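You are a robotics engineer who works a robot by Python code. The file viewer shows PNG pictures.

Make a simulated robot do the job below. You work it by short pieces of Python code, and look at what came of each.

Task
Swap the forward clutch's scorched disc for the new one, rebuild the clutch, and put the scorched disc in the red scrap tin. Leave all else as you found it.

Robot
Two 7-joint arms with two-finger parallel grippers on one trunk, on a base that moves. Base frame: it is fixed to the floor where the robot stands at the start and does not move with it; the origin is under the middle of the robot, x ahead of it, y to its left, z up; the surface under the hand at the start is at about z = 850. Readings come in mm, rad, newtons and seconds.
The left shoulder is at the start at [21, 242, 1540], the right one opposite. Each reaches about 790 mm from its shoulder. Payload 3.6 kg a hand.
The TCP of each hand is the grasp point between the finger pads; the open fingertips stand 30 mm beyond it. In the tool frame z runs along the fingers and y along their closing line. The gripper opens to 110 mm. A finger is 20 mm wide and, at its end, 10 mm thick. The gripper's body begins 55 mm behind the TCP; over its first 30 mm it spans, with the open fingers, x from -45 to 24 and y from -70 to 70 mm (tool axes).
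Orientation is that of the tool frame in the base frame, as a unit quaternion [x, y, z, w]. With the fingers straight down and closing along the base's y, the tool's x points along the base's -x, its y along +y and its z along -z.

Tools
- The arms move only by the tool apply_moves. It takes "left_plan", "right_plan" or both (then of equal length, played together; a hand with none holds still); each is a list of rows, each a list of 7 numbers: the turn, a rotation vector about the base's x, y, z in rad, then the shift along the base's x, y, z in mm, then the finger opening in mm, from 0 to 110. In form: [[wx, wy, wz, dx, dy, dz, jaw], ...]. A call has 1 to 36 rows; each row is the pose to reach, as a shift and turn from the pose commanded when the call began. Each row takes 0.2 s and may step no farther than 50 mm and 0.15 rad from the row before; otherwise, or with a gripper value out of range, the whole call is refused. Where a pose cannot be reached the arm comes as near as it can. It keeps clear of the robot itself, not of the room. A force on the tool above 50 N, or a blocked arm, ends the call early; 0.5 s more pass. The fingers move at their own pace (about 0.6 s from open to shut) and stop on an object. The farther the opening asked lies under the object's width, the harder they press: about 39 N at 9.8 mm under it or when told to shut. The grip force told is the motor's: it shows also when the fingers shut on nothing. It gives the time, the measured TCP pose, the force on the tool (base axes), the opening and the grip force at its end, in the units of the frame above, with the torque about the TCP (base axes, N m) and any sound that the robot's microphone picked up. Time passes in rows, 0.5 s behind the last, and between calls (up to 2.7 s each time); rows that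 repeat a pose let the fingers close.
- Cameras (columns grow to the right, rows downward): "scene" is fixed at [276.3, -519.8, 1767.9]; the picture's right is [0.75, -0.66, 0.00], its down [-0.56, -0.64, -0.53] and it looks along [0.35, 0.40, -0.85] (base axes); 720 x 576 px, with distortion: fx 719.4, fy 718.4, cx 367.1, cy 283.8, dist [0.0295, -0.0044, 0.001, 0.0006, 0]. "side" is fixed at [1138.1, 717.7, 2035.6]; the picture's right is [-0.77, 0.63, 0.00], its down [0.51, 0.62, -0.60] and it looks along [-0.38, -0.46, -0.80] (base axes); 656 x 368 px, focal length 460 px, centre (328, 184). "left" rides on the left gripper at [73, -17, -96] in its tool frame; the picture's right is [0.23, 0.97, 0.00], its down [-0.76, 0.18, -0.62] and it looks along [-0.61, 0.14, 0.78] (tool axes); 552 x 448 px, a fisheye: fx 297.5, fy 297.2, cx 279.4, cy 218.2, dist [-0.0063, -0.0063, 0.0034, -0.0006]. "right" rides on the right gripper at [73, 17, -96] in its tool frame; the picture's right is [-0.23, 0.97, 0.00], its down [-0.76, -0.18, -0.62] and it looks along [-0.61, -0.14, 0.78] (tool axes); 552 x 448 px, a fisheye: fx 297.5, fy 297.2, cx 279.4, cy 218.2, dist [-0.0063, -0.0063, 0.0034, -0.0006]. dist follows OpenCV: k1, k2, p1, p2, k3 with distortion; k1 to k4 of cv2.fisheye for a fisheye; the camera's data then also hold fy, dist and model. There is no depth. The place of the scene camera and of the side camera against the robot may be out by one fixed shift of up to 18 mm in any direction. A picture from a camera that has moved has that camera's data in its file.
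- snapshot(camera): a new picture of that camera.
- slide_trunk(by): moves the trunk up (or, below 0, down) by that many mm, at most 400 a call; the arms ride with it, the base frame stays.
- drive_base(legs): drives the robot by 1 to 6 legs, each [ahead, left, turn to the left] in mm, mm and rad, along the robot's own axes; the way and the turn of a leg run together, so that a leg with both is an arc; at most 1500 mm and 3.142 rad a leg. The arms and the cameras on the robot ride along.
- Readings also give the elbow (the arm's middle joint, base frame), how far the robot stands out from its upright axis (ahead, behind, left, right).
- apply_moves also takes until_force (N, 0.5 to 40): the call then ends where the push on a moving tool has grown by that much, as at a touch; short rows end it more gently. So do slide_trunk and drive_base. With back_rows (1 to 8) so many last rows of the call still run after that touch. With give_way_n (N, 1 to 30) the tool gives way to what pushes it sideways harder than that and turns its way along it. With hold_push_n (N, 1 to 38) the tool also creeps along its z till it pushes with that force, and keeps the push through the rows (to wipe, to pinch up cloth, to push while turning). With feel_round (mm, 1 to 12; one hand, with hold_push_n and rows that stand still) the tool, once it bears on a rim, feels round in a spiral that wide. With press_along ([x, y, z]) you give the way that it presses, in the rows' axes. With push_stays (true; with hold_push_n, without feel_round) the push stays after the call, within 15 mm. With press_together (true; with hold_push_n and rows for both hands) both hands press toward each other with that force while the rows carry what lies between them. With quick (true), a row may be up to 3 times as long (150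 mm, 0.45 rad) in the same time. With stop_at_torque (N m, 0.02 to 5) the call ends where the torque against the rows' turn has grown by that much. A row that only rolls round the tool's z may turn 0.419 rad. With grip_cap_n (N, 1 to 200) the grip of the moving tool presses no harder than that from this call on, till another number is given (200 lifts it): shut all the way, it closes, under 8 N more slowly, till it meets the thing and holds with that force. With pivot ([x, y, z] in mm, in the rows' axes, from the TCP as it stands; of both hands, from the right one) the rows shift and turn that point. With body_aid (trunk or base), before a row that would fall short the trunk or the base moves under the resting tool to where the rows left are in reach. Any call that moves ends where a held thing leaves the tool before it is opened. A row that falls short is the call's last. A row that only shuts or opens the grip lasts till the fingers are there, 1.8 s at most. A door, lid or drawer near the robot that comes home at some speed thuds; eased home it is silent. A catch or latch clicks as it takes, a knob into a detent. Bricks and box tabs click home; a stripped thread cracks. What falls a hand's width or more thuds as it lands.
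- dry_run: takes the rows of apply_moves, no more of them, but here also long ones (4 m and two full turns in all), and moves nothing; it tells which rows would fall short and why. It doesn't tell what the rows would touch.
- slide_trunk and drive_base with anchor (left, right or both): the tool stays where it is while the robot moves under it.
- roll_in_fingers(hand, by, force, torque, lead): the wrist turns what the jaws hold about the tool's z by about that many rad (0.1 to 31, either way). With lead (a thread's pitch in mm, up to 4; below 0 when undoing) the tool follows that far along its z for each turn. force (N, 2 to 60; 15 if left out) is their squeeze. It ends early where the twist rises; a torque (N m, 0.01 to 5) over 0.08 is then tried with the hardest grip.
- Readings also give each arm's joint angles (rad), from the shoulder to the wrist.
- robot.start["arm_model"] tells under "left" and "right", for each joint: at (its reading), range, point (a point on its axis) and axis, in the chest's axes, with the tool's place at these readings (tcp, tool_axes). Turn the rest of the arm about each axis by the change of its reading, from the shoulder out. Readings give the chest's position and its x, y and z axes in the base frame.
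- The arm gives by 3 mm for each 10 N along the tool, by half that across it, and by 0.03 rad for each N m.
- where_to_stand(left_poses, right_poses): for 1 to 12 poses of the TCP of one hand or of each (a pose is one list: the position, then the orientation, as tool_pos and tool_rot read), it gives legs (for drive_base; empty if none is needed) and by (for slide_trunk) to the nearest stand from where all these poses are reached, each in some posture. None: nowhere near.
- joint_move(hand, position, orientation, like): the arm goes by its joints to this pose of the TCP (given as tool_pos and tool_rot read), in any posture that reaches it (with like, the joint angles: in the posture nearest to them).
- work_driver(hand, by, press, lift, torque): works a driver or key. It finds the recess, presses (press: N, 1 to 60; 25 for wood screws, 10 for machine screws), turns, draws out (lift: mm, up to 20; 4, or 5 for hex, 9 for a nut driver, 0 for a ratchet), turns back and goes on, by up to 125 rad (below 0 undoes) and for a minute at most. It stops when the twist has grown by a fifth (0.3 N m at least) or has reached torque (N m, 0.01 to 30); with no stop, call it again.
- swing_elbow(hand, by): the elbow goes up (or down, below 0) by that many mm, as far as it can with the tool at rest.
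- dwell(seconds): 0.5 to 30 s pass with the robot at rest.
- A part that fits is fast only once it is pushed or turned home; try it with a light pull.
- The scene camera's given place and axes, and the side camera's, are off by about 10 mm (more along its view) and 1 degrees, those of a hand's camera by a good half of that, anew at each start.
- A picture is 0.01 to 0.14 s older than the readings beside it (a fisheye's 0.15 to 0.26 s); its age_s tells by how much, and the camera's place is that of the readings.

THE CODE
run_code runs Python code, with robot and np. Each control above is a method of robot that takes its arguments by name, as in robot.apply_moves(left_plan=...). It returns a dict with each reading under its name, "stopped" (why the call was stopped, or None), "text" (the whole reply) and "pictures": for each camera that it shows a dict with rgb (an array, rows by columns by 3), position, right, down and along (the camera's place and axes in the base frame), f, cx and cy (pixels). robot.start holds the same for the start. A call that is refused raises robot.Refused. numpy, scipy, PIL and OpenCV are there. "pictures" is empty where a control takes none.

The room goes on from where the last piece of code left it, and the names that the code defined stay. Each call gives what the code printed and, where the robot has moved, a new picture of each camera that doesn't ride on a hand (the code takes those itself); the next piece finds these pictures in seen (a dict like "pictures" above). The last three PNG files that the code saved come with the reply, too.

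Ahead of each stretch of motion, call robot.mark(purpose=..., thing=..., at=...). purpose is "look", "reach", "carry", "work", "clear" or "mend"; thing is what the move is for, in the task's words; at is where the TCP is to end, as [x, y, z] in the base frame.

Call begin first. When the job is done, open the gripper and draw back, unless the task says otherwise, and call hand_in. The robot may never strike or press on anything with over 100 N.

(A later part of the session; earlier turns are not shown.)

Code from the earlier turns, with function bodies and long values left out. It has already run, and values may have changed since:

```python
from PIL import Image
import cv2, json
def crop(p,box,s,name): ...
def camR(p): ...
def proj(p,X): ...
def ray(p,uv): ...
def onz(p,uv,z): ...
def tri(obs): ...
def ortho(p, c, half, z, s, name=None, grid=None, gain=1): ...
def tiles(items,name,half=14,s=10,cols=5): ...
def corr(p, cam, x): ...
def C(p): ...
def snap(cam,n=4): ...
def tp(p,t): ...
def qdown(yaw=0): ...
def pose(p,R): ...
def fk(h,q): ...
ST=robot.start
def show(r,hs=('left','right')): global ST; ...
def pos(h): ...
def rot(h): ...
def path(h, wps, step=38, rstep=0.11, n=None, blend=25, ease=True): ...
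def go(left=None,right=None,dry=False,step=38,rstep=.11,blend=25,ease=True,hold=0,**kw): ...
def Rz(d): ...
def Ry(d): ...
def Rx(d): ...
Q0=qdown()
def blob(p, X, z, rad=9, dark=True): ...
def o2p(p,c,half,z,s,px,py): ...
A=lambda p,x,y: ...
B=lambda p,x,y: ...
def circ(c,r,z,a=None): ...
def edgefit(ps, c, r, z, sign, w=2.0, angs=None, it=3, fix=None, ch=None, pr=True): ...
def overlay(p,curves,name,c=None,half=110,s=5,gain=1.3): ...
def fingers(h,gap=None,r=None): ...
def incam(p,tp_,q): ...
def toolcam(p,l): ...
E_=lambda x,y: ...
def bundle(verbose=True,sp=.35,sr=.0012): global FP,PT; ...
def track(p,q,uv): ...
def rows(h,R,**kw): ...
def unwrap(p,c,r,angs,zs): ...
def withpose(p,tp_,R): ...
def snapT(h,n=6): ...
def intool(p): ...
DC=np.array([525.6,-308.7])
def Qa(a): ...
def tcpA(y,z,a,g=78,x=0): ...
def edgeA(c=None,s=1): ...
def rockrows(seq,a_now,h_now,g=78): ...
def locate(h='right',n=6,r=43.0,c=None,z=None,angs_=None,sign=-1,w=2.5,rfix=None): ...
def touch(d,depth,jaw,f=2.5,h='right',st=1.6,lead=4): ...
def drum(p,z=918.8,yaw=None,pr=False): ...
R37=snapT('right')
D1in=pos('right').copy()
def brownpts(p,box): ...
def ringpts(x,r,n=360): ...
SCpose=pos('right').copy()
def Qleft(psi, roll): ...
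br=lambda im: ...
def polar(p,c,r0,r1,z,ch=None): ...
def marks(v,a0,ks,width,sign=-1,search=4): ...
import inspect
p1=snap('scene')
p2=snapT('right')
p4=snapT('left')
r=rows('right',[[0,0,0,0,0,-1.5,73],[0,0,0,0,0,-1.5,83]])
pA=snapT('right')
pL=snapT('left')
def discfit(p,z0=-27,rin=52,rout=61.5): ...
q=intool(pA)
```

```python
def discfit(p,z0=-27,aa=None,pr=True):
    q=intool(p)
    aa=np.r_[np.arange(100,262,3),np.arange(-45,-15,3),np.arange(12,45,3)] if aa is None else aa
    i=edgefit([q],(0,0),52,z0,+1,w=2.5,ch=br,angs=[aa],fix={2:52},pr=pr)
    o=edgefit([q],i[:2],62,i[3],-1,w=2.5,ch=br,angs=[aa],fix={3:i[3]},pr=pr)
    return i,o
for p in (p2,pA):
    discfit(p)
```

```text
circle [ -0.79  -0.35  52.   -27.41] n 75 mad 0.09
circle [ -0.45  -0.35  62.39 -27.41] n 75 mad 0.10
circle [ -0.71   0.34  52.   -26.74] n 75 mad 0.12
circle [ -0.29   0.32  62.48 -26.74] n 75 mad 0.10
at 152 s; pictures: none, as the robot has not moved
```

```python
robot.mark(purpose='clear',thing='new disc',at=[504.6,-4.6,954.3])
r=rows('left',[[0,0,0,0,0,0,16]])
show(r)
pB=snapT('right')
i,o=discfit(pB)
q=intool(pB)
v=polar(q,i[:2],54,60,i[3],ch=br)
print(marks(v,0.5,[4,5,6,7,8,11,1],2.0))
Image.fromarray(pB['rgb']).resize((1104,896),Image.LANCZOS).save('a_right.png')
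```

```text
t 152.9 stopped=None
 left p=[504.   -4.6 954.1] rot=[-89.8    3.31  -3.05] F=[ 0.5 -0.1 -0.7] M=[-0.02 -0.02  0.03] gap=16.8 gf=0.1
 left_mean force: [0.16, 0.03, -0.35]
 right_mean force: [-0.5, -0.08, 0.04]
 left joints allow a turn about the tool's z of: [3.316, -2.967]
t 152.9 stopped=None
 left p=[504.   -4.6 954.1] rot=[-89.8    3.31  -3.05] F=[ 0.5 -0.1 -0.7] M=[-0.02 -0.02  0.03] gap=16.8 gf=0.1
 right p=[497.9 -80.7 980.6] rot=[ 0.13 -0.25 86.03] F=[ 0.1 -0.2 -0.7] M=[-0.03  0.01  0.  ] gap=78.8 gf=0.0
 left_mean force: [0.16, 0.03, -0.35]
 right_mean force: [-0.5, -0.08, 0.04]
 left joints allow a turn about the tool's z of: [3.316, -2.967]
circle [ -0.77   0.14  52.   -26.55] n 75 mad 0.11
circle [ -0.44   0.14  62.39 -26.55] n 75 mad 0.09
[np.float64(0.35), np.float64(0.6), np.float64(0.8), np.float64(0.9), np.float64(0.85), np.float64(0.65), np.float64(0.3)]
at 153 s; pictures: scene, side, a_right.png
```

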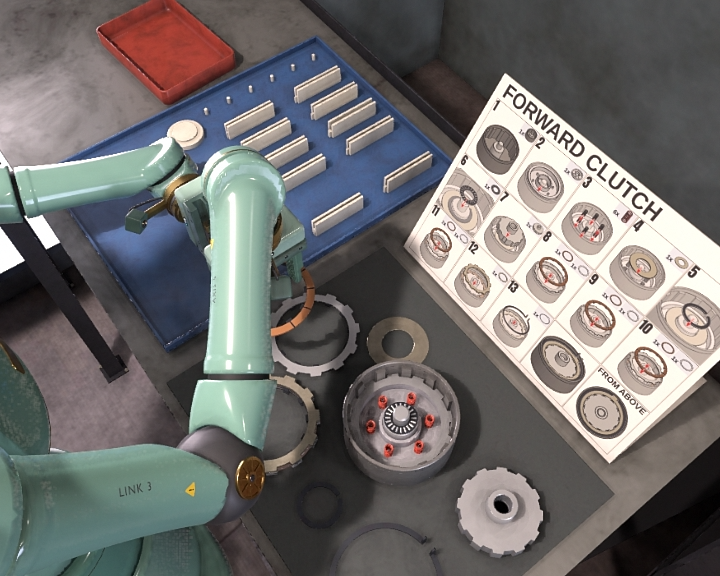

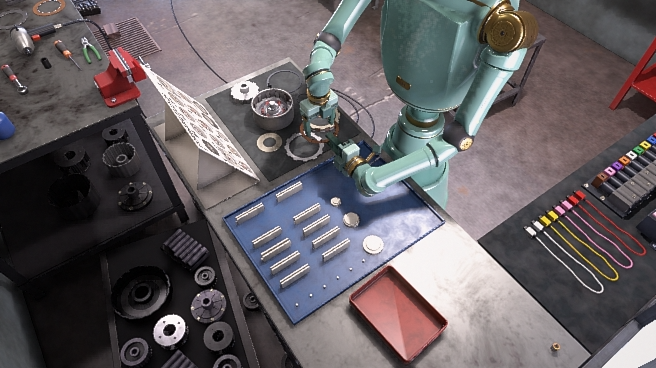

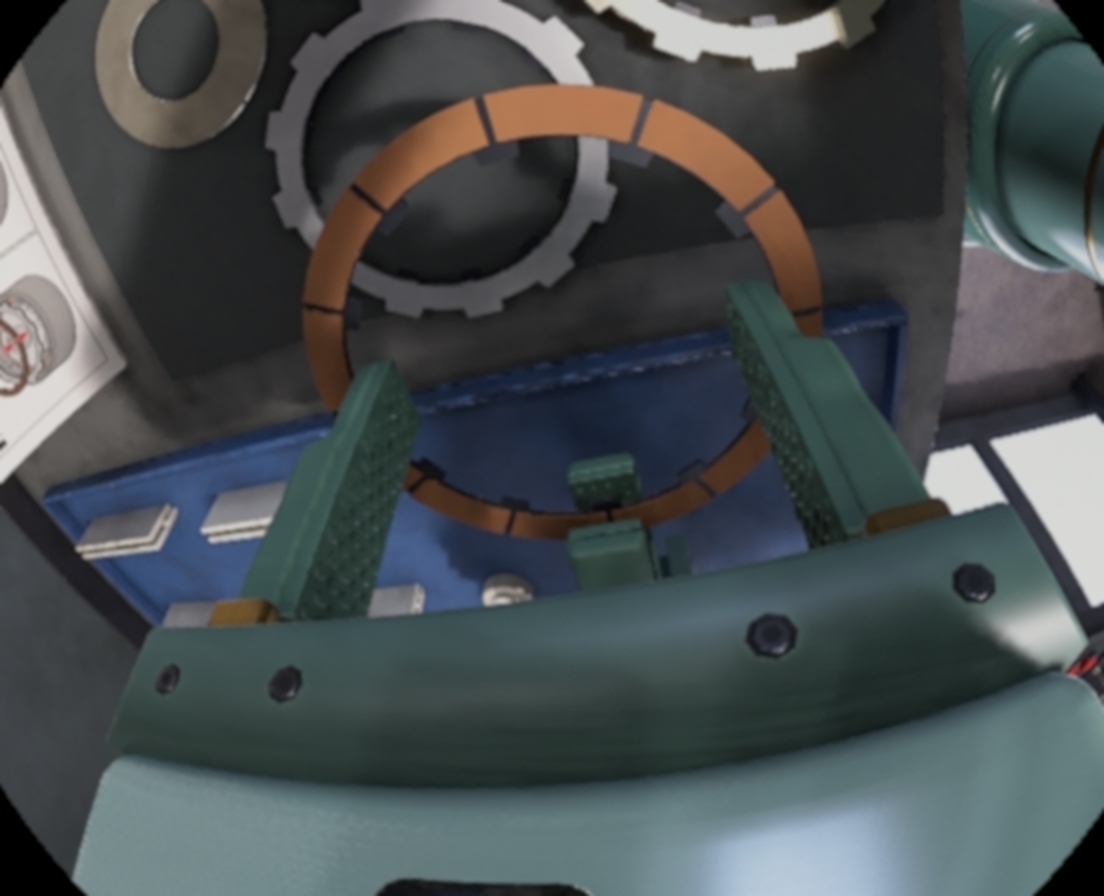

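```python
robot.mark(purpose='carry',thing='new disc',at=[526.3,-309,913.8])
Qn=Rz(24.4)*Q0
pl=pos('left'); pr_=pos('right')
L=[(pl+[3,40,0],None,30),(pl+[8,85,45],None,30)]
R=[(pr_+[5,-45,0],Rz(74)*Q0,None),((526.3,-309,962),Qn,None)]
go(left=L,right=R,dry=True)
r=go(left=L,right=R,hold=2)
pC=snapT('right')
i,o=discfit(pC)
Image.fromarray(pC['rgb']).resize((1104,896),Image.LANCZOS).save('a_right.png')
```

```text
12 every row is in reach
t 155.9 stopped=None
 left p=[ 512.3   81.  1002.4] rot=[-89.71   3.56  -3.44] F=[ 0.3 -0.2 -0.2] M=[-0.01  0.01  0.01] gap=30.0 gf=0.1
 right p=[ 524.2 -311.4  962.4] rot=[ 0.23  0.12 24.49] F=[ 0.   0.6 -0.6] M=[ 0.01 -0.04  0.03] gap=78.8 gf=0.0
 left_mean force: [0.09, 0.53, -0.23]
 right_mean force: [0.06, -0.08, -0.73]
 left joints allow a turn about the tool's z of: [3.84, -2.793]
 right joints allow a turn about the tool's z of: [1.571, -5.061]
circle [ -0.81   0.11  52.   -26.23] n 75 mad 0.09
circle [ -0.59   0.28  62.26 -26.23] n 75 mad 0.10
at 156 s; pictures: scene, side, a_right.png
```

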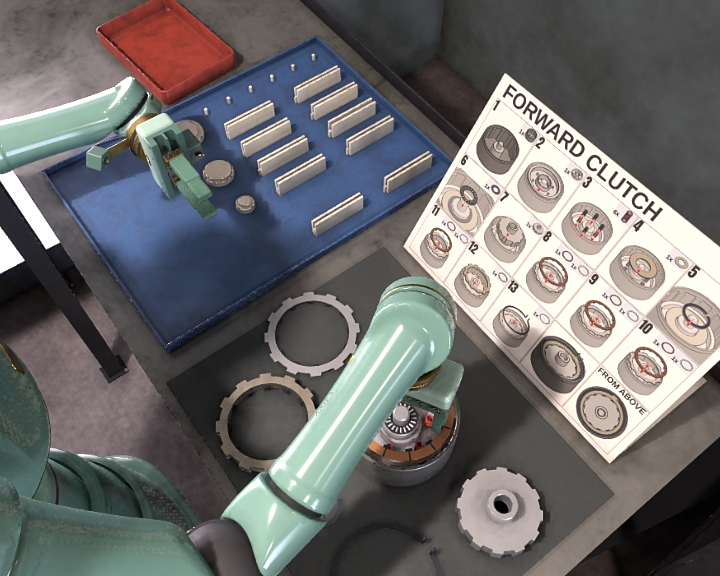

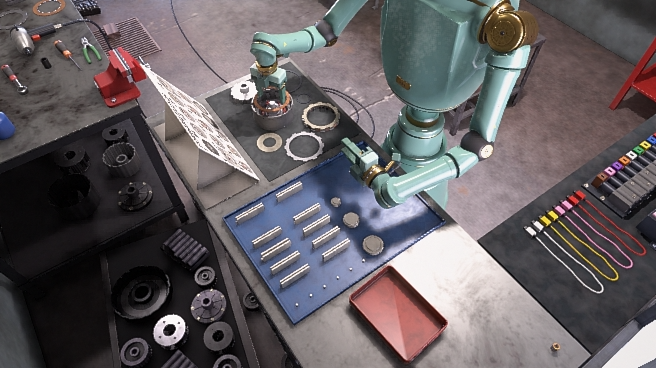

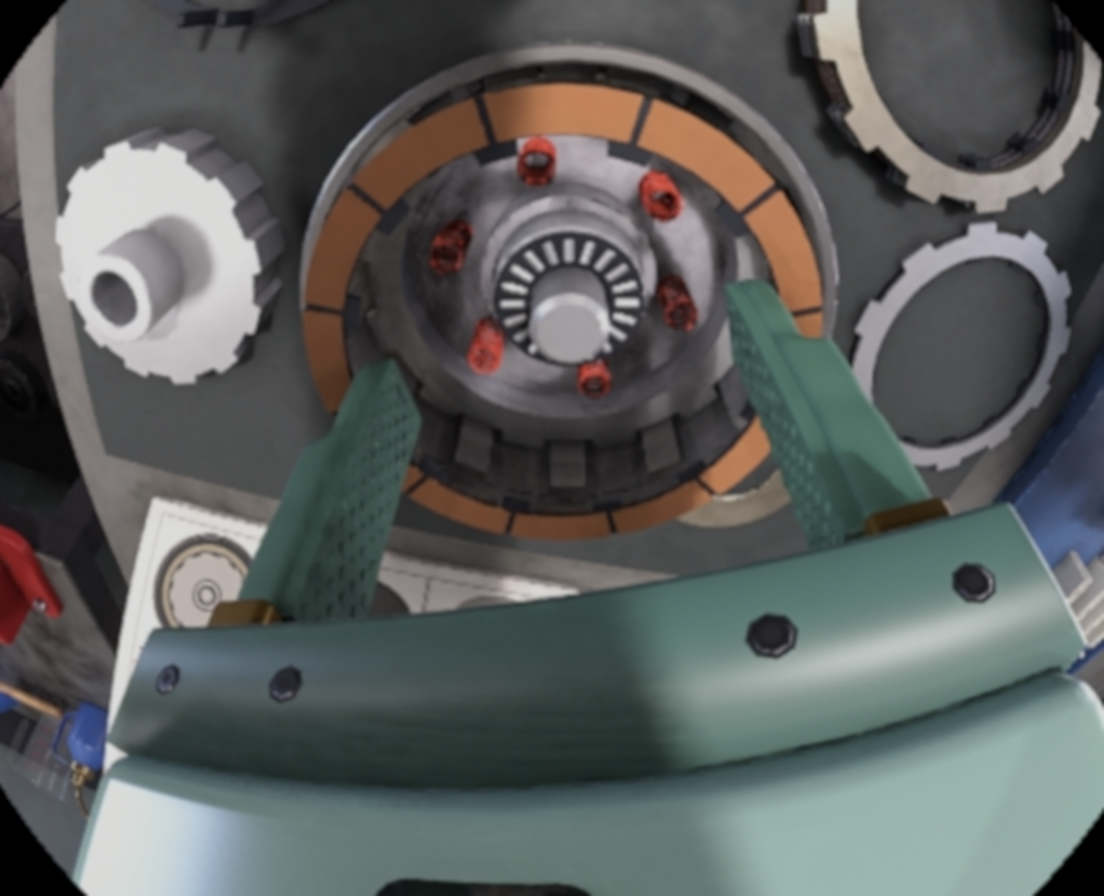

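```python
yaw=24.5
print(pos('right'))
a=edgefit([pC],DC,73,918.3,-1,w=3,angs=[np.arange(110,250,2)+yaw],fix={2:73})
a=edgefit([pC],DC,67.8,918.7,+1,w=2.5,angs=[np.arange(150,230,2)+yaw],fix={2:67.8,3:918.7})
a=edgefit([pC],DC,22,900,+1,w=2.5,angs=[np.arange(60,300,4)+yaw],fix={3:900})
a=edgefit([pC],DC,10,920,-1,w=2.5,angs=[np.arange(0,360,6)+yaw],fix={3:920})
overlay(pC,[circ(DC,73,918.5),circ(DC,67.8,918.7),circ(DC,52,886),circ(DC,21,900),circ(DC,10,920),circ(DC,63,906)],'a_ov.png',c=(284,150),half=145,s=4)
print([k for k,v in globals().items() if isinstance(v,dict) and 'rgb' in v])
print(D1in, SCpose)
```

```text
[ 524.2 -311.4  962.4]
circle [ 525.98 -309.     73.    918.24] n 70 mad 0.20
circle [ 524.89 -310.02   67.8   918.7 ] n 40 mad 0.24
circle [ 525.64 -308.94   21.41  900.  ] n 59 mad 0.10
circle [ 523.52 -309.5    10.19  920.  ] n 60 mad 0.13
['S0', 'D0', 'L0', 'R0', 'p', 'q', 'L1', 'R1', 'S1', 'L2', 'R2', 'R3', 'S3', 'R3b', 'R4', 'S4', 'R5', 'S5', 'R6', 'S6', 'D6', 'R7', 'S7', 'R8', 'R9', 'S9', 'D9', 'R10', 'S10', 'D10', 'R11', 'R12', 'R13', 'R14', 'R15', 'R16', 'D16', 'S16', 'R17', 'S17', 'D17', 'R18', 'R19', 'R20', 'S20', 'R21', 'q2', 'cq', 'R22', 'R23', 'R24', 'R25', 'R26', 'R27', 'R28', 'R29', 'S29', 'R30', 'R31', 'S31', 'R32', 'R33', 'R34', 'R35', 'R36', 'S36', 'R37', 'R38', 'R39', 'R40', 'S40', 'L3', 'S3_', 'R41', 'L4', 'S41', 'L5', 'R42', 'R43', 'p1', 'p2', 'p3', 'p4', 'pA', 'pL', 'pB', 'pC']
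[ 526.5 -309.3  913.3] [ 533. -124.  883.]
at 156 s; pictures: a_ov.png
```

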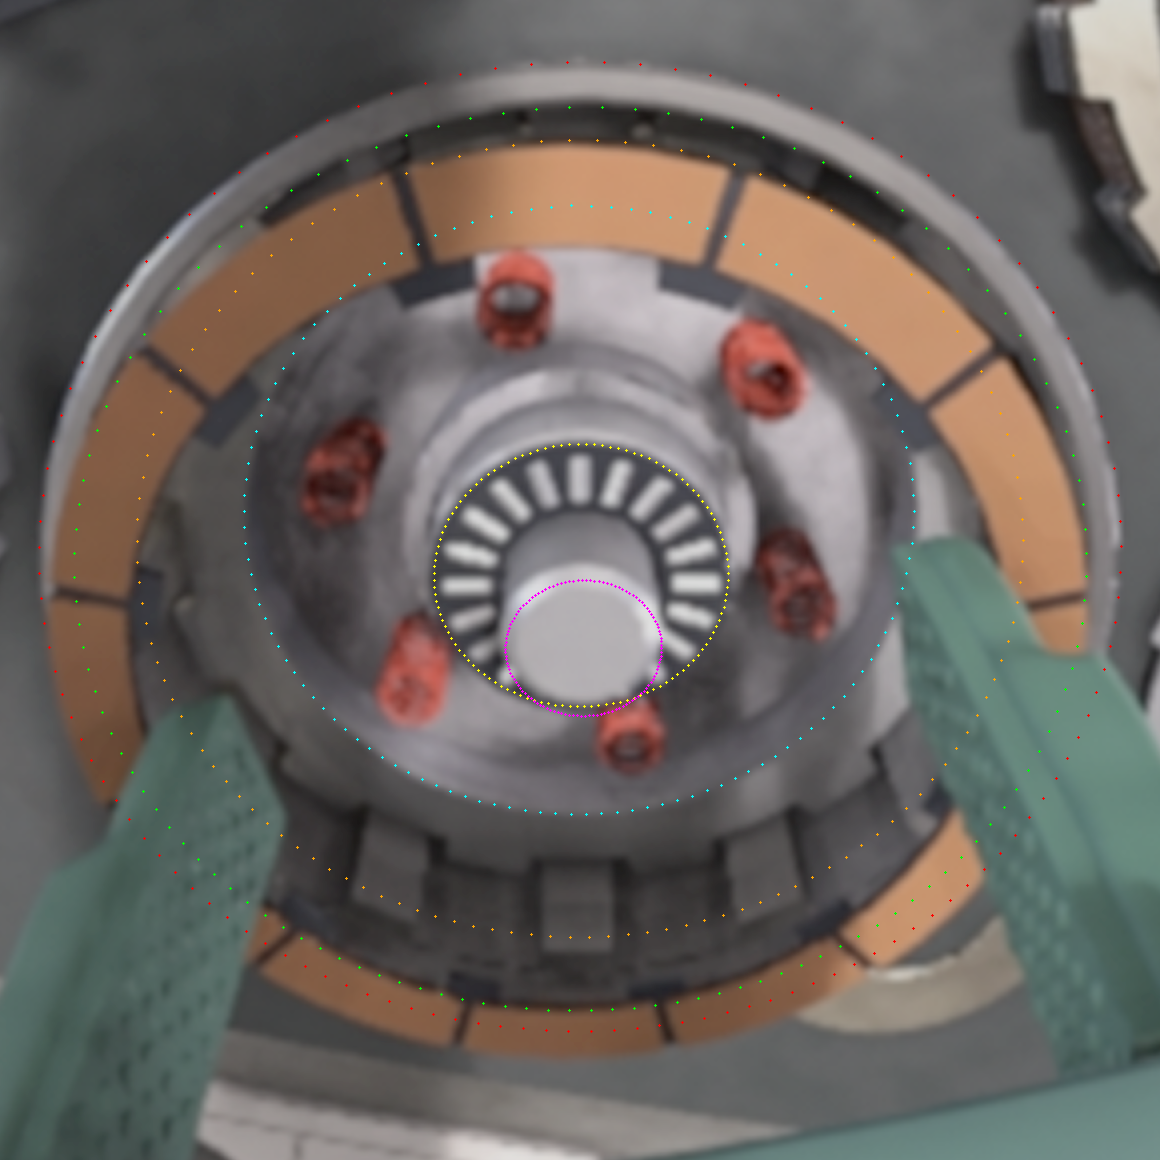

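```python
p0=pos('right')
r=go(right=[(p0+[2.3,2.5,-8],None,None),(p0+[2.3,2.5,-22.5],None,None)],step=10,hold=2)
pD=snapT('right')
i,o=discfit(pD)
a=edgefit([pD],DC,73,918.3,-1,w=3,angs=[np.arange(110,250,2)+yaw],fix={2:73})
b=drum(pD,pr=True)
c=edgefit([pD],DC,21.4,900,+1,w=2.5,angs=[np.arange(60,300,4)+yaw],fix={2:21.4})
dsc=pos('right')+Rz(yaw).apply([i[0],i[1],i[3]]); print('disc',dsc)
overlay(pD,[circ(a,73,a[3]),circ(a,67.8,a[3]+.4),circ(a,52,886),circ(a,21.4,900),circ(a,63,906)],'a_ov.png',c=(284,150),half=165,s=3)
```

```text
t 157.2 stopped=None
 right p=[ 528.1 -307.8  940.6] rot=[ 0.23  0.12 24.49] F=[ 0.7  0.2 -1.1] M=[ 0.   -0.01  0.  ] gap=78.8 gf=0.0
 left_mean force: [0.14, 0.2, -0.2]
 right_mean force: [0.31, -0.04, -0.62]
 right joints allow a turn about the tool's z of: [1.745, -5.061]
circle [ -0.81   0.13  52.   -26.15] n 75 mad 0.09
circle [ -0.47   0.23  62.36 -26.15] n 75 mad 0.10
circle [ 527.3  -308.34   73.    917.78] n 70 mad 0.20
circle [ 526.25 -308.16   67.8   921.18] n 70 mad 0.26
circle [ 526.96 -308.18   21.4   900.17] n 59 mad 0.10
disc [ 527.3  -308.02  914.45]
at 157 s; pictures: scene, side, a_ov.png
```

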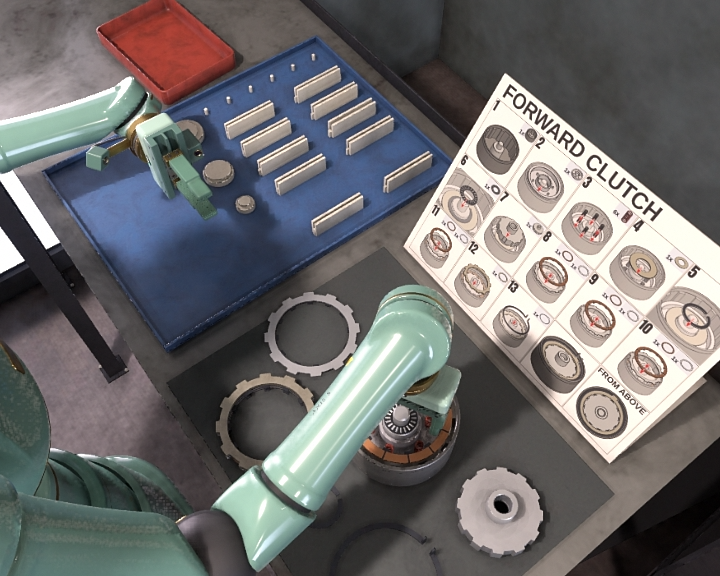

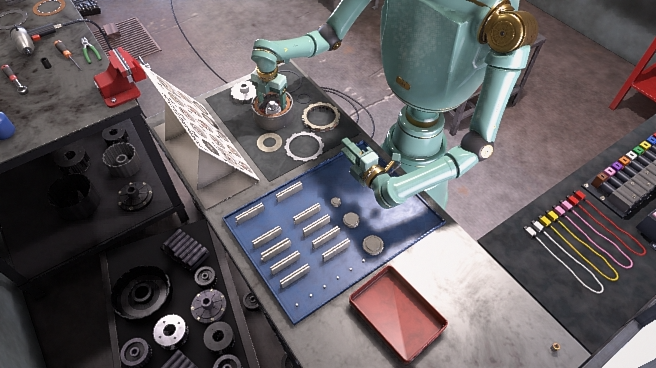

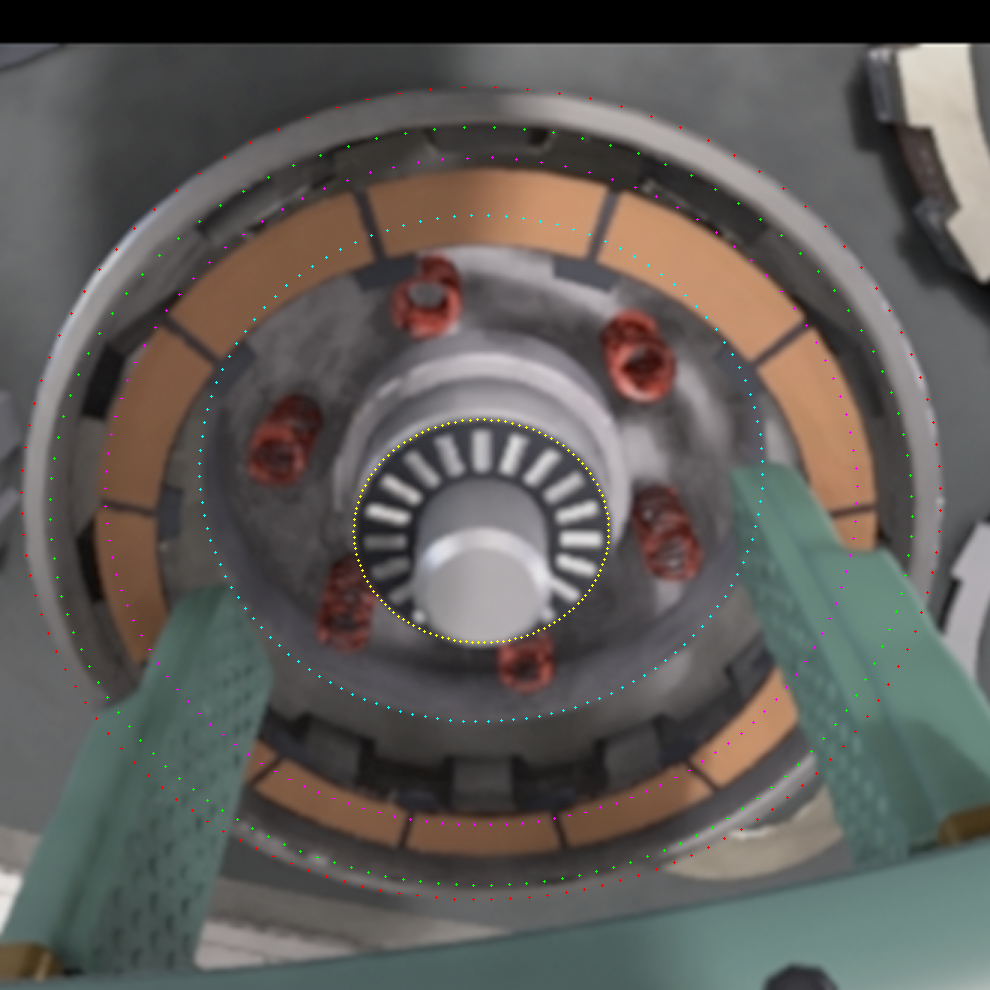

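```python
def lower(d,zs,jaw,f=2.5,h='right',lead=4,w=0.0,**kw):
    return rows(h,[[0,0,np.radians(w)*min(1,z/lead),d[0]*min(1,z/lead),d[1]*min(1,z/lead),-z,jaw] for z in zs],until_force=f,**kw)
r=lower((-0.25,-0.2),[2,4,6,8,10,14,18,21,23,24.5,26,27.5,29],83,f=2.5)
pE=snapT('right')
i,o=discfit(pE)
a=edgefit([pE],DC,73,918.3,-1,w=3,angs=[np.arange(110,250,2)+yaw],fix={2:73})
c=edgefit([pE],DC,21.4,900,+1,w=2.5,angs=[np.arange(60,300,4)+yaw],fix={2:21.4})
dsc=pos('right')+Rz(yaw).apply([i[0],i[1],i[3]]); print('disc',dsc)
Image.fromarray(pE['rgb']).resize((1104,896),Image.LANCZOS).save('a_right.png')
```

```text
t 158.3 stopped=stopped in row 3 (right hand): the force on the tool changed by as much as was asked; the commanded pose now lies on the row's line, as far along as the tool got
 right p=[ 526.7 -308.7  938. ] rot=[ 0.12  0.   24.49] F=[-0.2  0.9 -0.7] M=[0.03 0.04 0.  ] gap=78.8 gf=0.0
 right joints allow a turn about the tool's z of: [1.745, -5.061]
 stopped in row 3 (right hand): the force on the tool changed by as much as was asked; the commanded pose now lies on the row's line, as far along as the tool got
circle [ -0.83   0.14  52.   -26.13] n 75 mad 0.09
circle [ -0.39   0.26  62.39 -26.13] n 75 mad 0.10
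circle [ 526.05 -309.23   73.    917.52] n 70 mad 0.18
circle [ 525.93 -309.1    21.4   899.41] n 59 mad 0.09
disc [ 525.89 -308.92  911.87]
at 158 s; pictures: scene, side, a_right.png
```

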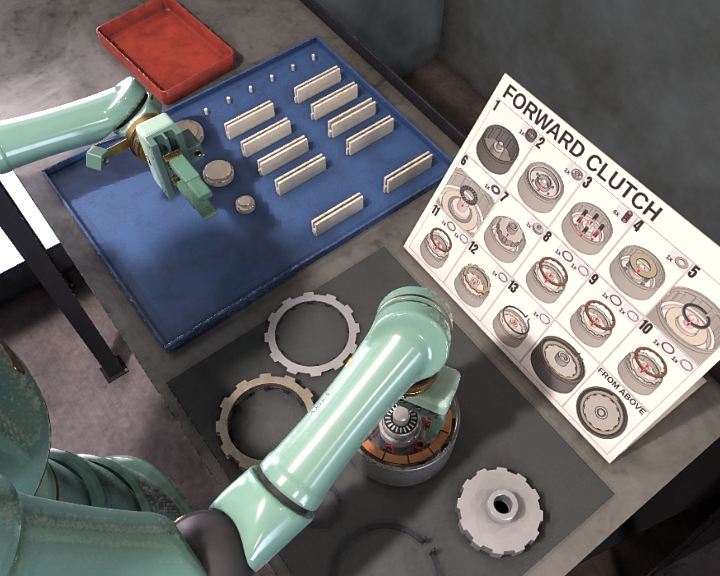

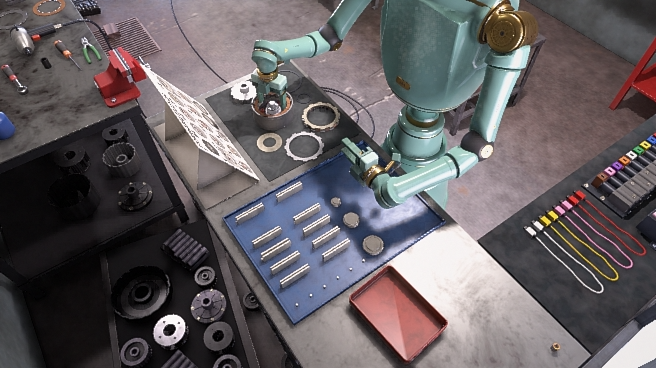

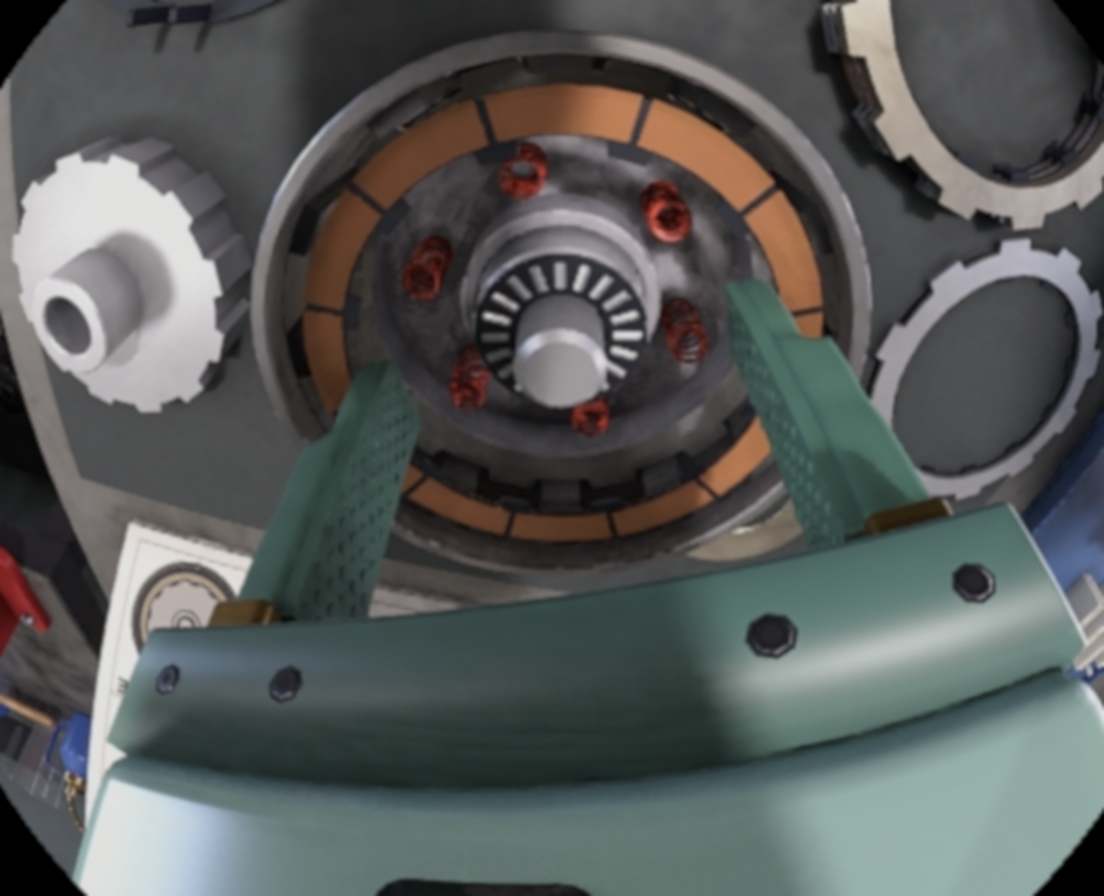

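```python
r=lower((0.0,-0.1),[1.5,3,5,7,10,14,18,20.5,22,23.5,25,26.5],83,f=3.5)
pE=snapT('right')
i,o=discfit(pE)
a=edgefit([pE],DC,73,918.3,-1,w=3,angs=[np.arange(110,250,2)+yaw],fix={2:73})
c=edgefit([pE],DC,21.4,900,+1,w=2.5,angs=[np.arange(60,300,4)+yaw],fix={2:21.4})
dsc=pos('right')+Rz(yaw).apply([i[0],i[1],i[3]]); print('disc',dsc)
Image.fromarray(pE['rgb']).resize((1104,896),Image.LANCZOS).save('a_right.png')
```

```text
t 159.4 stopped=stopped in row 3 (right hand): the force on the tool changed by as much as was asked; the commanded pose now lies on the row's line, as far along as the tool got
 right p=[ 527.7 -308.8  937.9] rot=[ 0.12  0.   24.49] F=[-0.7 -0.5  0.2] M=[0.01 0.   0.  ] gap=78.8 gf=0.0
 right joints allow a turn about the tool's z of: [1.745, -5.061]
 stopped in row 3 (right hand): the force on the tool changed by as much as was asked; the commanded pose now lies on the row's line, as far along as the tool got
circle [ -0.86   0.27  52.   -25.59] n 75 mad 0.10
circle [ -0.4    0.39  62.28 -25.59] n 75 mad 0.18
circle [ 526.8  -309.51   73.    918.02] n 69 mad 0.18
circle [ 526.52 -309.35   21.4   900.49] n 60 mad 0.09
disc [ 526.8  -308.92  912.31]
at 159 s; pictures: scene, side, a_right.png
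```

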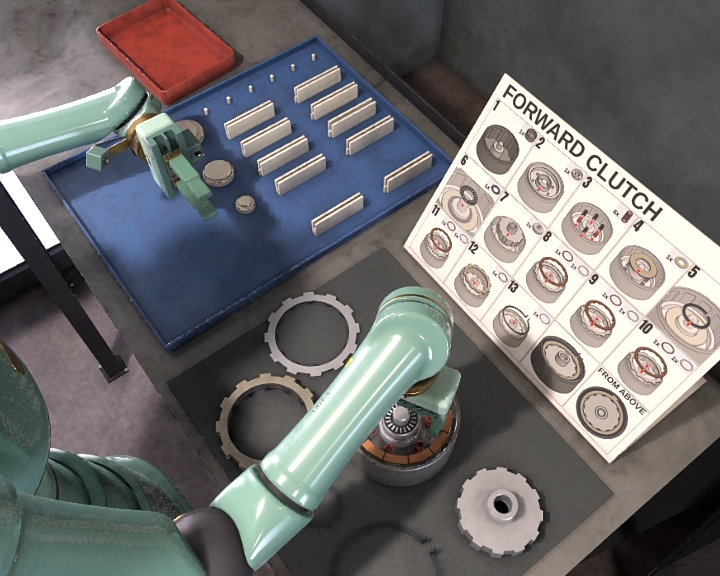

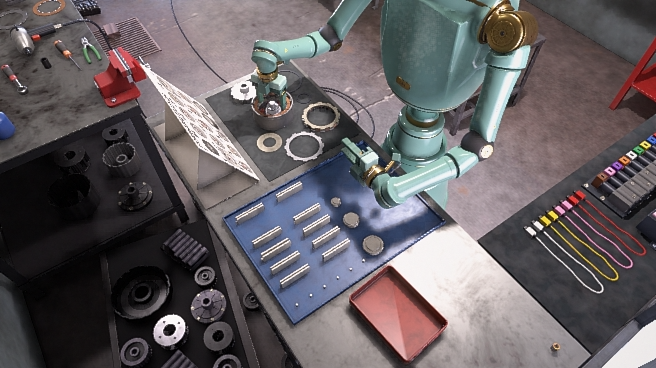

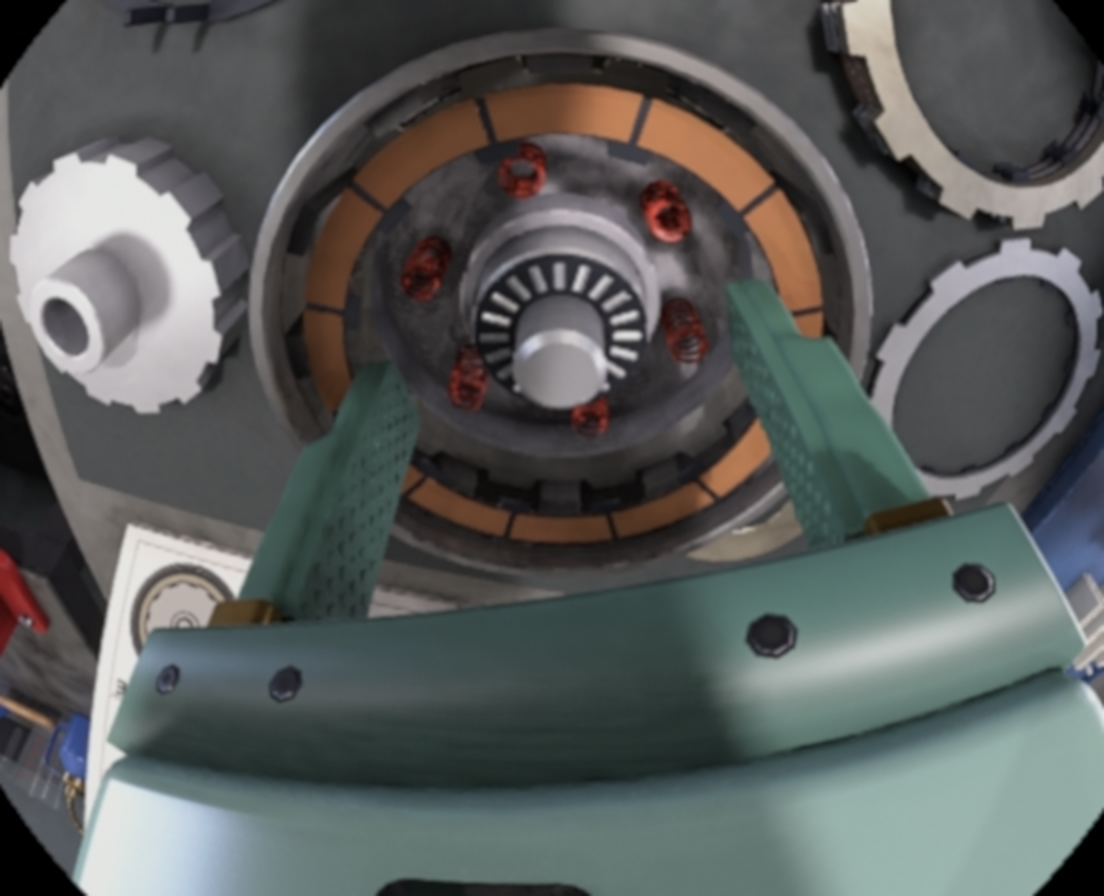

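```python
def edgepts(p,c,r,z,sign,angs,w=2.5,ch=None,thr=.35):
    q=C(p); g=(p['rgb'].astype(np.float32).mean(2) if ch is None else ch(p['rgb'].astype(np.float32))).astype(np.float32)
    t=np.arange(-w,w+.01,.05); out=[]
    for a in angs:
        X=np.stack([c[0]+(r+t)*np.cos(np.radians(a)),c[1]+(r+t)*np.sin(np.radians(a)),z+0*t],-1)
        uv=proj(q,X).astype(np.float32); v=cv2.remap(g,uv[None,:,0],uv[None,:,1],cv2.INTER_CUBIC)[0]
        d=sign*np.gradient(cv2.GaussianBlur(v[None],(0,0),6)[0]); k=d.argmax()
        out.append(t[k] if 3<k<len(t)-4 and d[k]>thr/2 else np.nan)
    return np.array(out)
np.set_printoptions(linewidth=200)
aa=np.array([-45,-20,-10,10,20,45,100,110,135,165,195,225,255,280])
print(aa)
for nm,p in (('pB',pB),('pC',pC),('pD',pD),('pE',pE)):
    q=intool(p)
    print(nm,'in ',edgepts(q,(-.8,.1),52,-26.2,+1,aa,ch=br))
    print(nm,'out',edgepts(q,(-.8,.1),62.3,-26.2,-1,aa,ch=br))
for n in ['R34','R35','R36','R37','R38','R39','R40']:
    p=globals()[n]; print(n,[ (k,np.round(v,1)) for k,v in p.items() if k in('tp',)], np.degrees((p['tR']*Q0.inv()).as_rotvec()))
print(pE.keys())
```

```text
[-45 -20 -10  10  20  45 100 110 135 165 195 225 255 280]
pB in  [-1.1  -1.1  -1.3  -0.1  -0.5  -0.    0.2   0.05  0.05 -0.1  -0.   -0.   -0.     nan]
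pB out [ 0.1  -0.05  0.55  0.15  0.35 -0.1  -0.1   0.05 -0.1  -0.35 -0.25 -0.35 -0.45 -1.55]
pC in  [-0.25 -0.25 -0.3  -0.05 -0.    0.15  0.05  0.05 -0.    0.05 -0.    0.1  -0.1   0.5 ]
pC out [ 0.2  -0.1  -0.2  -0.    0.3   0.7   0.05  0.05 -0.05 -0.05 -0.25 -0.3  -0.15   nan]
pD in  [-0.2  -0.2  -0.35  0.05  0.15  0.15  0.05  0.1  -0.    0.1   0.1   0.15  0.05   nan]
pD out [ 0.15 -0.    0.65  0.55  0.4   0.75  0.05  0.05 -0.1  -0.15 -0.25 -0.15  0.15   nan]
pE in  [ 0.65  0.6   0.5   0.75  0.65  0.3   0.05  0.05  0.05  0.25  0.15  0.05 -0.15  1.1 ]
pE out [ 1.    1.05  1.35  1.75  1.45  1.1  -0.    0.05 -0.1  -0.15 -0.3  -0.35 -0.25   nan]
R34 [('tp', array([ 524.8, -309.6,  919.4]))] [-0.69 -0.57 -5.5 ]
R35 [('tp', array([ 525.8, -309.3,  933.6]))] [ 0.   -0.11 -5.5 ]
R36 [('tp', array([ 611.1, -213.7,  883.5]))] [-0.11 -0.11 -5.39]
R37 [('tp', array([ 527.3, -308.9,  929.8]))] [ 0.12 -0.12 25.54]
R38 [('tp', array([ 525.1, -307.5,  916.5]))] [ 0.12 -0.12 25.54]
R39 [('tp', array([ 526.5, -309.3,  913.3]))] [ 0.12 -0.12 25.54]
R40 [('tp', array([ 525.3, -308.6,  960.4]))] [ 0.12 -0.12 25.54]
dict_keys(['position', 'right', 'down', 'along', 'f', 'cx', 'cy', 'fy', 'dist', 'model', 'age_s', 'rgb', 'cam', 'pos0', 'tp', 'tR'])
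at 159 s; pictures: none, as the robot has not moved
```

```python
for n in ['R37','R38','R39']:
    p=globals()[n]; print(n,p['tp'])
    a=edgefit([p],DC,73,918.3,-1,w=3,angs=[np.arange(110,250,2)+25],fix={2:73})
    c=edgefit([p],DC,21.4,900,+1,w=2.5,angs=[np.arange(60,300,4)+25],fix={2:21.4})
    s=edgefit([p],DC,52,891,+1,w=2.5,angs=[np.r_[np.arange(110,250,2),np.arange(-40,40,2)]+25],fix={2:52})
p=R37
overlay(p,[circ(DC,52,891),circ(DC,63,910)],'a_ov.png',c=(284,165),half=175,s=3)
a=np.array([526.65,-309.43])
overlay(pE,[circ(a,62.3,910),circ(a,63,910)],'a_ov2.png',c=(284,240),half=80,s=7,gain=1.8)
```

```text
R37 [ 527.3 -308.9  929.8]
circle [ 526.97 -308.21   73.    917.41] n 70 mad 0.12
circle [ 526.52 -308.17   21.4   900.18] n 60 mad 0.10
circle [ 526.38 -307.66   52.    888.08] n 110 mad 0.10
R38 [ 525.1 -307.5  916.5]
circle [ 526.69 -309.18   73.    916.93] n 70 mad 0.10
circle [ 526.13 -309.3    21.4   899.95] n 60 mad 0.10
circle [ 526.24 -308.74   52.    887.49] n 109 mad 0.15
R39 [ 526.5 -309.3  913.3]
circle [ 527.73 -308.78   73.    917.86] n 68 mad 0.10
circle [ 527.17 -308.86   21.4   900.78] n 60 mad 0.10
circle [ 527.52 -308.5    52.    888.24] n 109 mad 0.19
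at 159 s; pictures: a_ov.png, a_ov2.png
```

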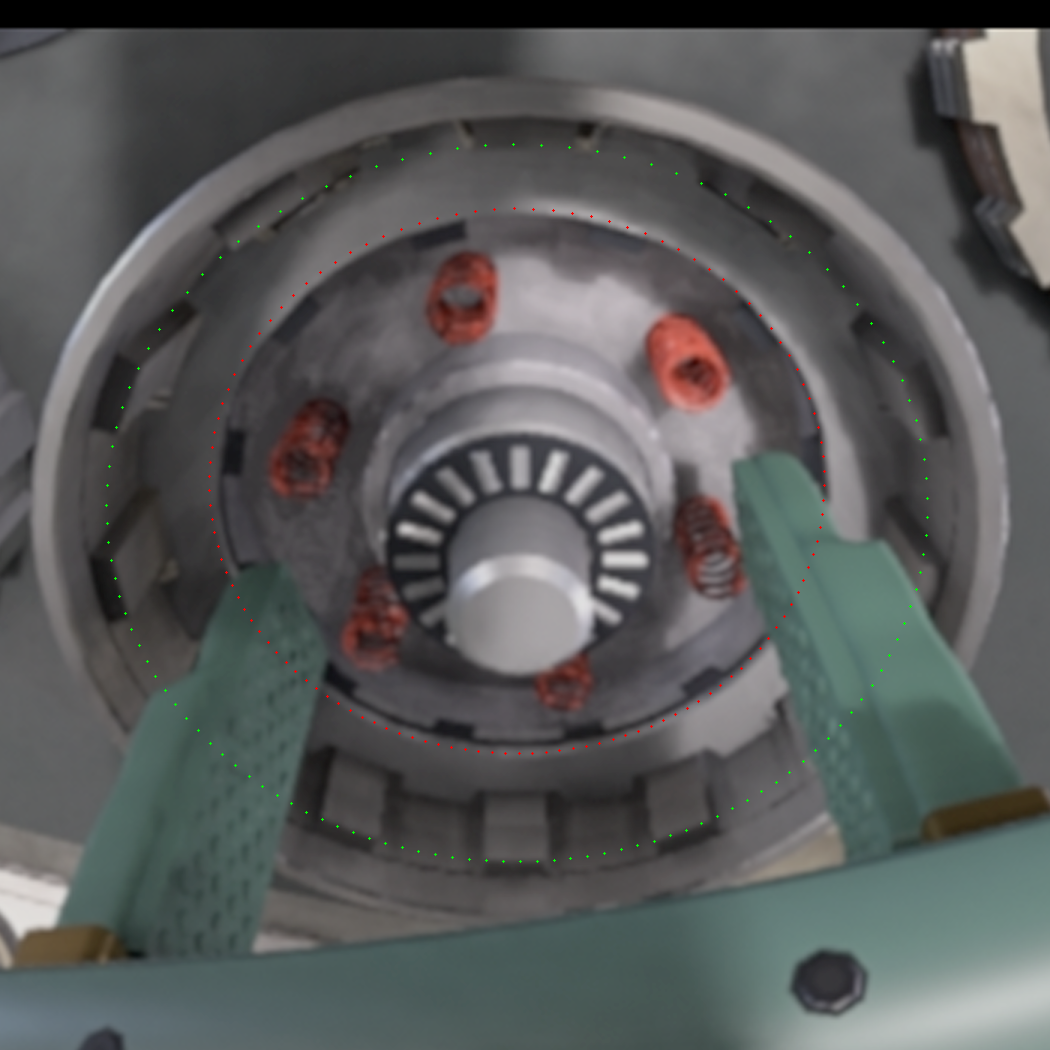

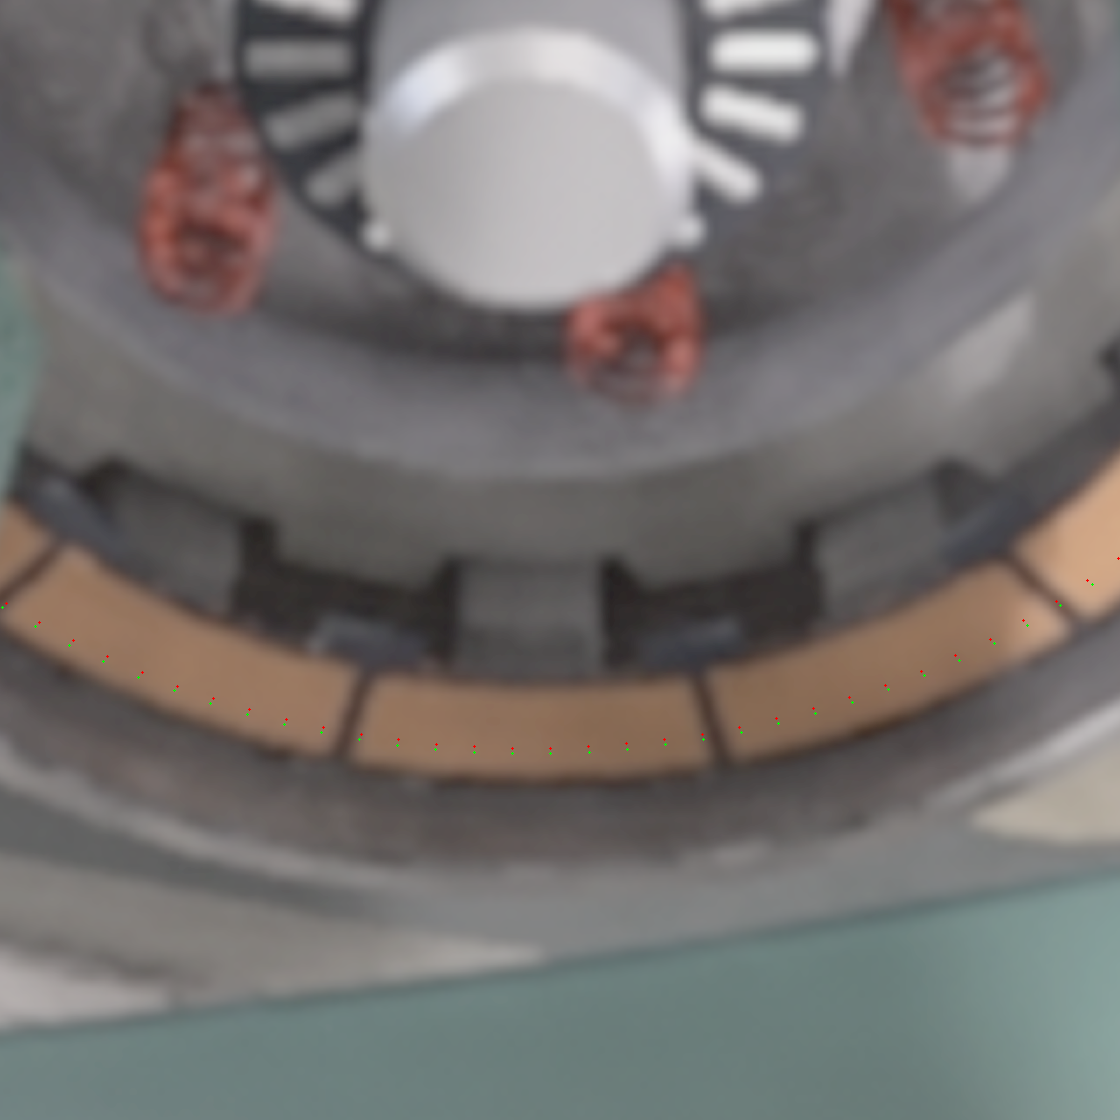

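```python
R=[[0,0,0,-.75,-.7,0.2,83],[0,0,0,-.75,-.7,-.3,83]]+[[0,0,0,-.75,-.7,-z,83] for z in [1.5,3,5,7,10,14,18,20.5,22,23.5,25,26.5]]
r=rows('right',R,until_force=3)
def chk(yaw):
    p=snapT('right')
    i,o=discfit(p)
    a=edgefit([p],DC,73,918.3,-1,w=3,angs=[np.arange(110,250,2)+yaw],fix={2:73})
    c=edgefit([p],DC,21.4,900,+1,w=2.5,angs=[np.arange(60,300,4)+yaw],fix={2:21.4})
    dsc=pos('right')+Rz(yaw).apply([i[0],i[1],i[3]]); print('disc',dsc)
    print(edgepts(intool(p),(-.8,.1),52,-26.2,+1,aa,ch=br))
    Image.fromarray(p['rgb']).resize((1104,896),Image.LANCZOS).save('a_right.png')
    return p
pF=chk(24.5)
```

```text
t 162.6 stopped=stopped in row 13 (right hand): the force on the tool changed by as much as was asked; the commanded pose now lies on the row's line, as far along as the tool got
 right p=[ 528.5 -309.2  915.4] rot=[ 0.12  0.23 24.49] F=[-1.6  0.4  0.3] M=[-0.04  0.08 -0.01] gap=78.8 gf=0.1
 right joints allow a turn about the tool's z of: [1.571, -5.061]
 stopped in row 13 (right hand): the force on the tool changed by as much as was asked; the commanded pose now lies on the row's line, as far along as the tool got
circle [ -0.85   0.24  52.   -25.68] n 75 mad 0.10
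circle [ -0.36   0.31  62.21 -25.68] n 75 mad 0.20
circle [ 527.88 -308.56   73.    917.76] n 69 mad 0.10
circle [ 527.43 -308.58   21.4   900.51] n 59 mad 0.10
disc [ 527.63 -309.33  889.72]
[ 0.65  0.55  0.5   0.5   0.5   0.3   0.1   0.05 -0.    0.3   0.1  -0.1  -0.05  1.3 ]
at 163 s; pictures: scene, side, a_right.png
```

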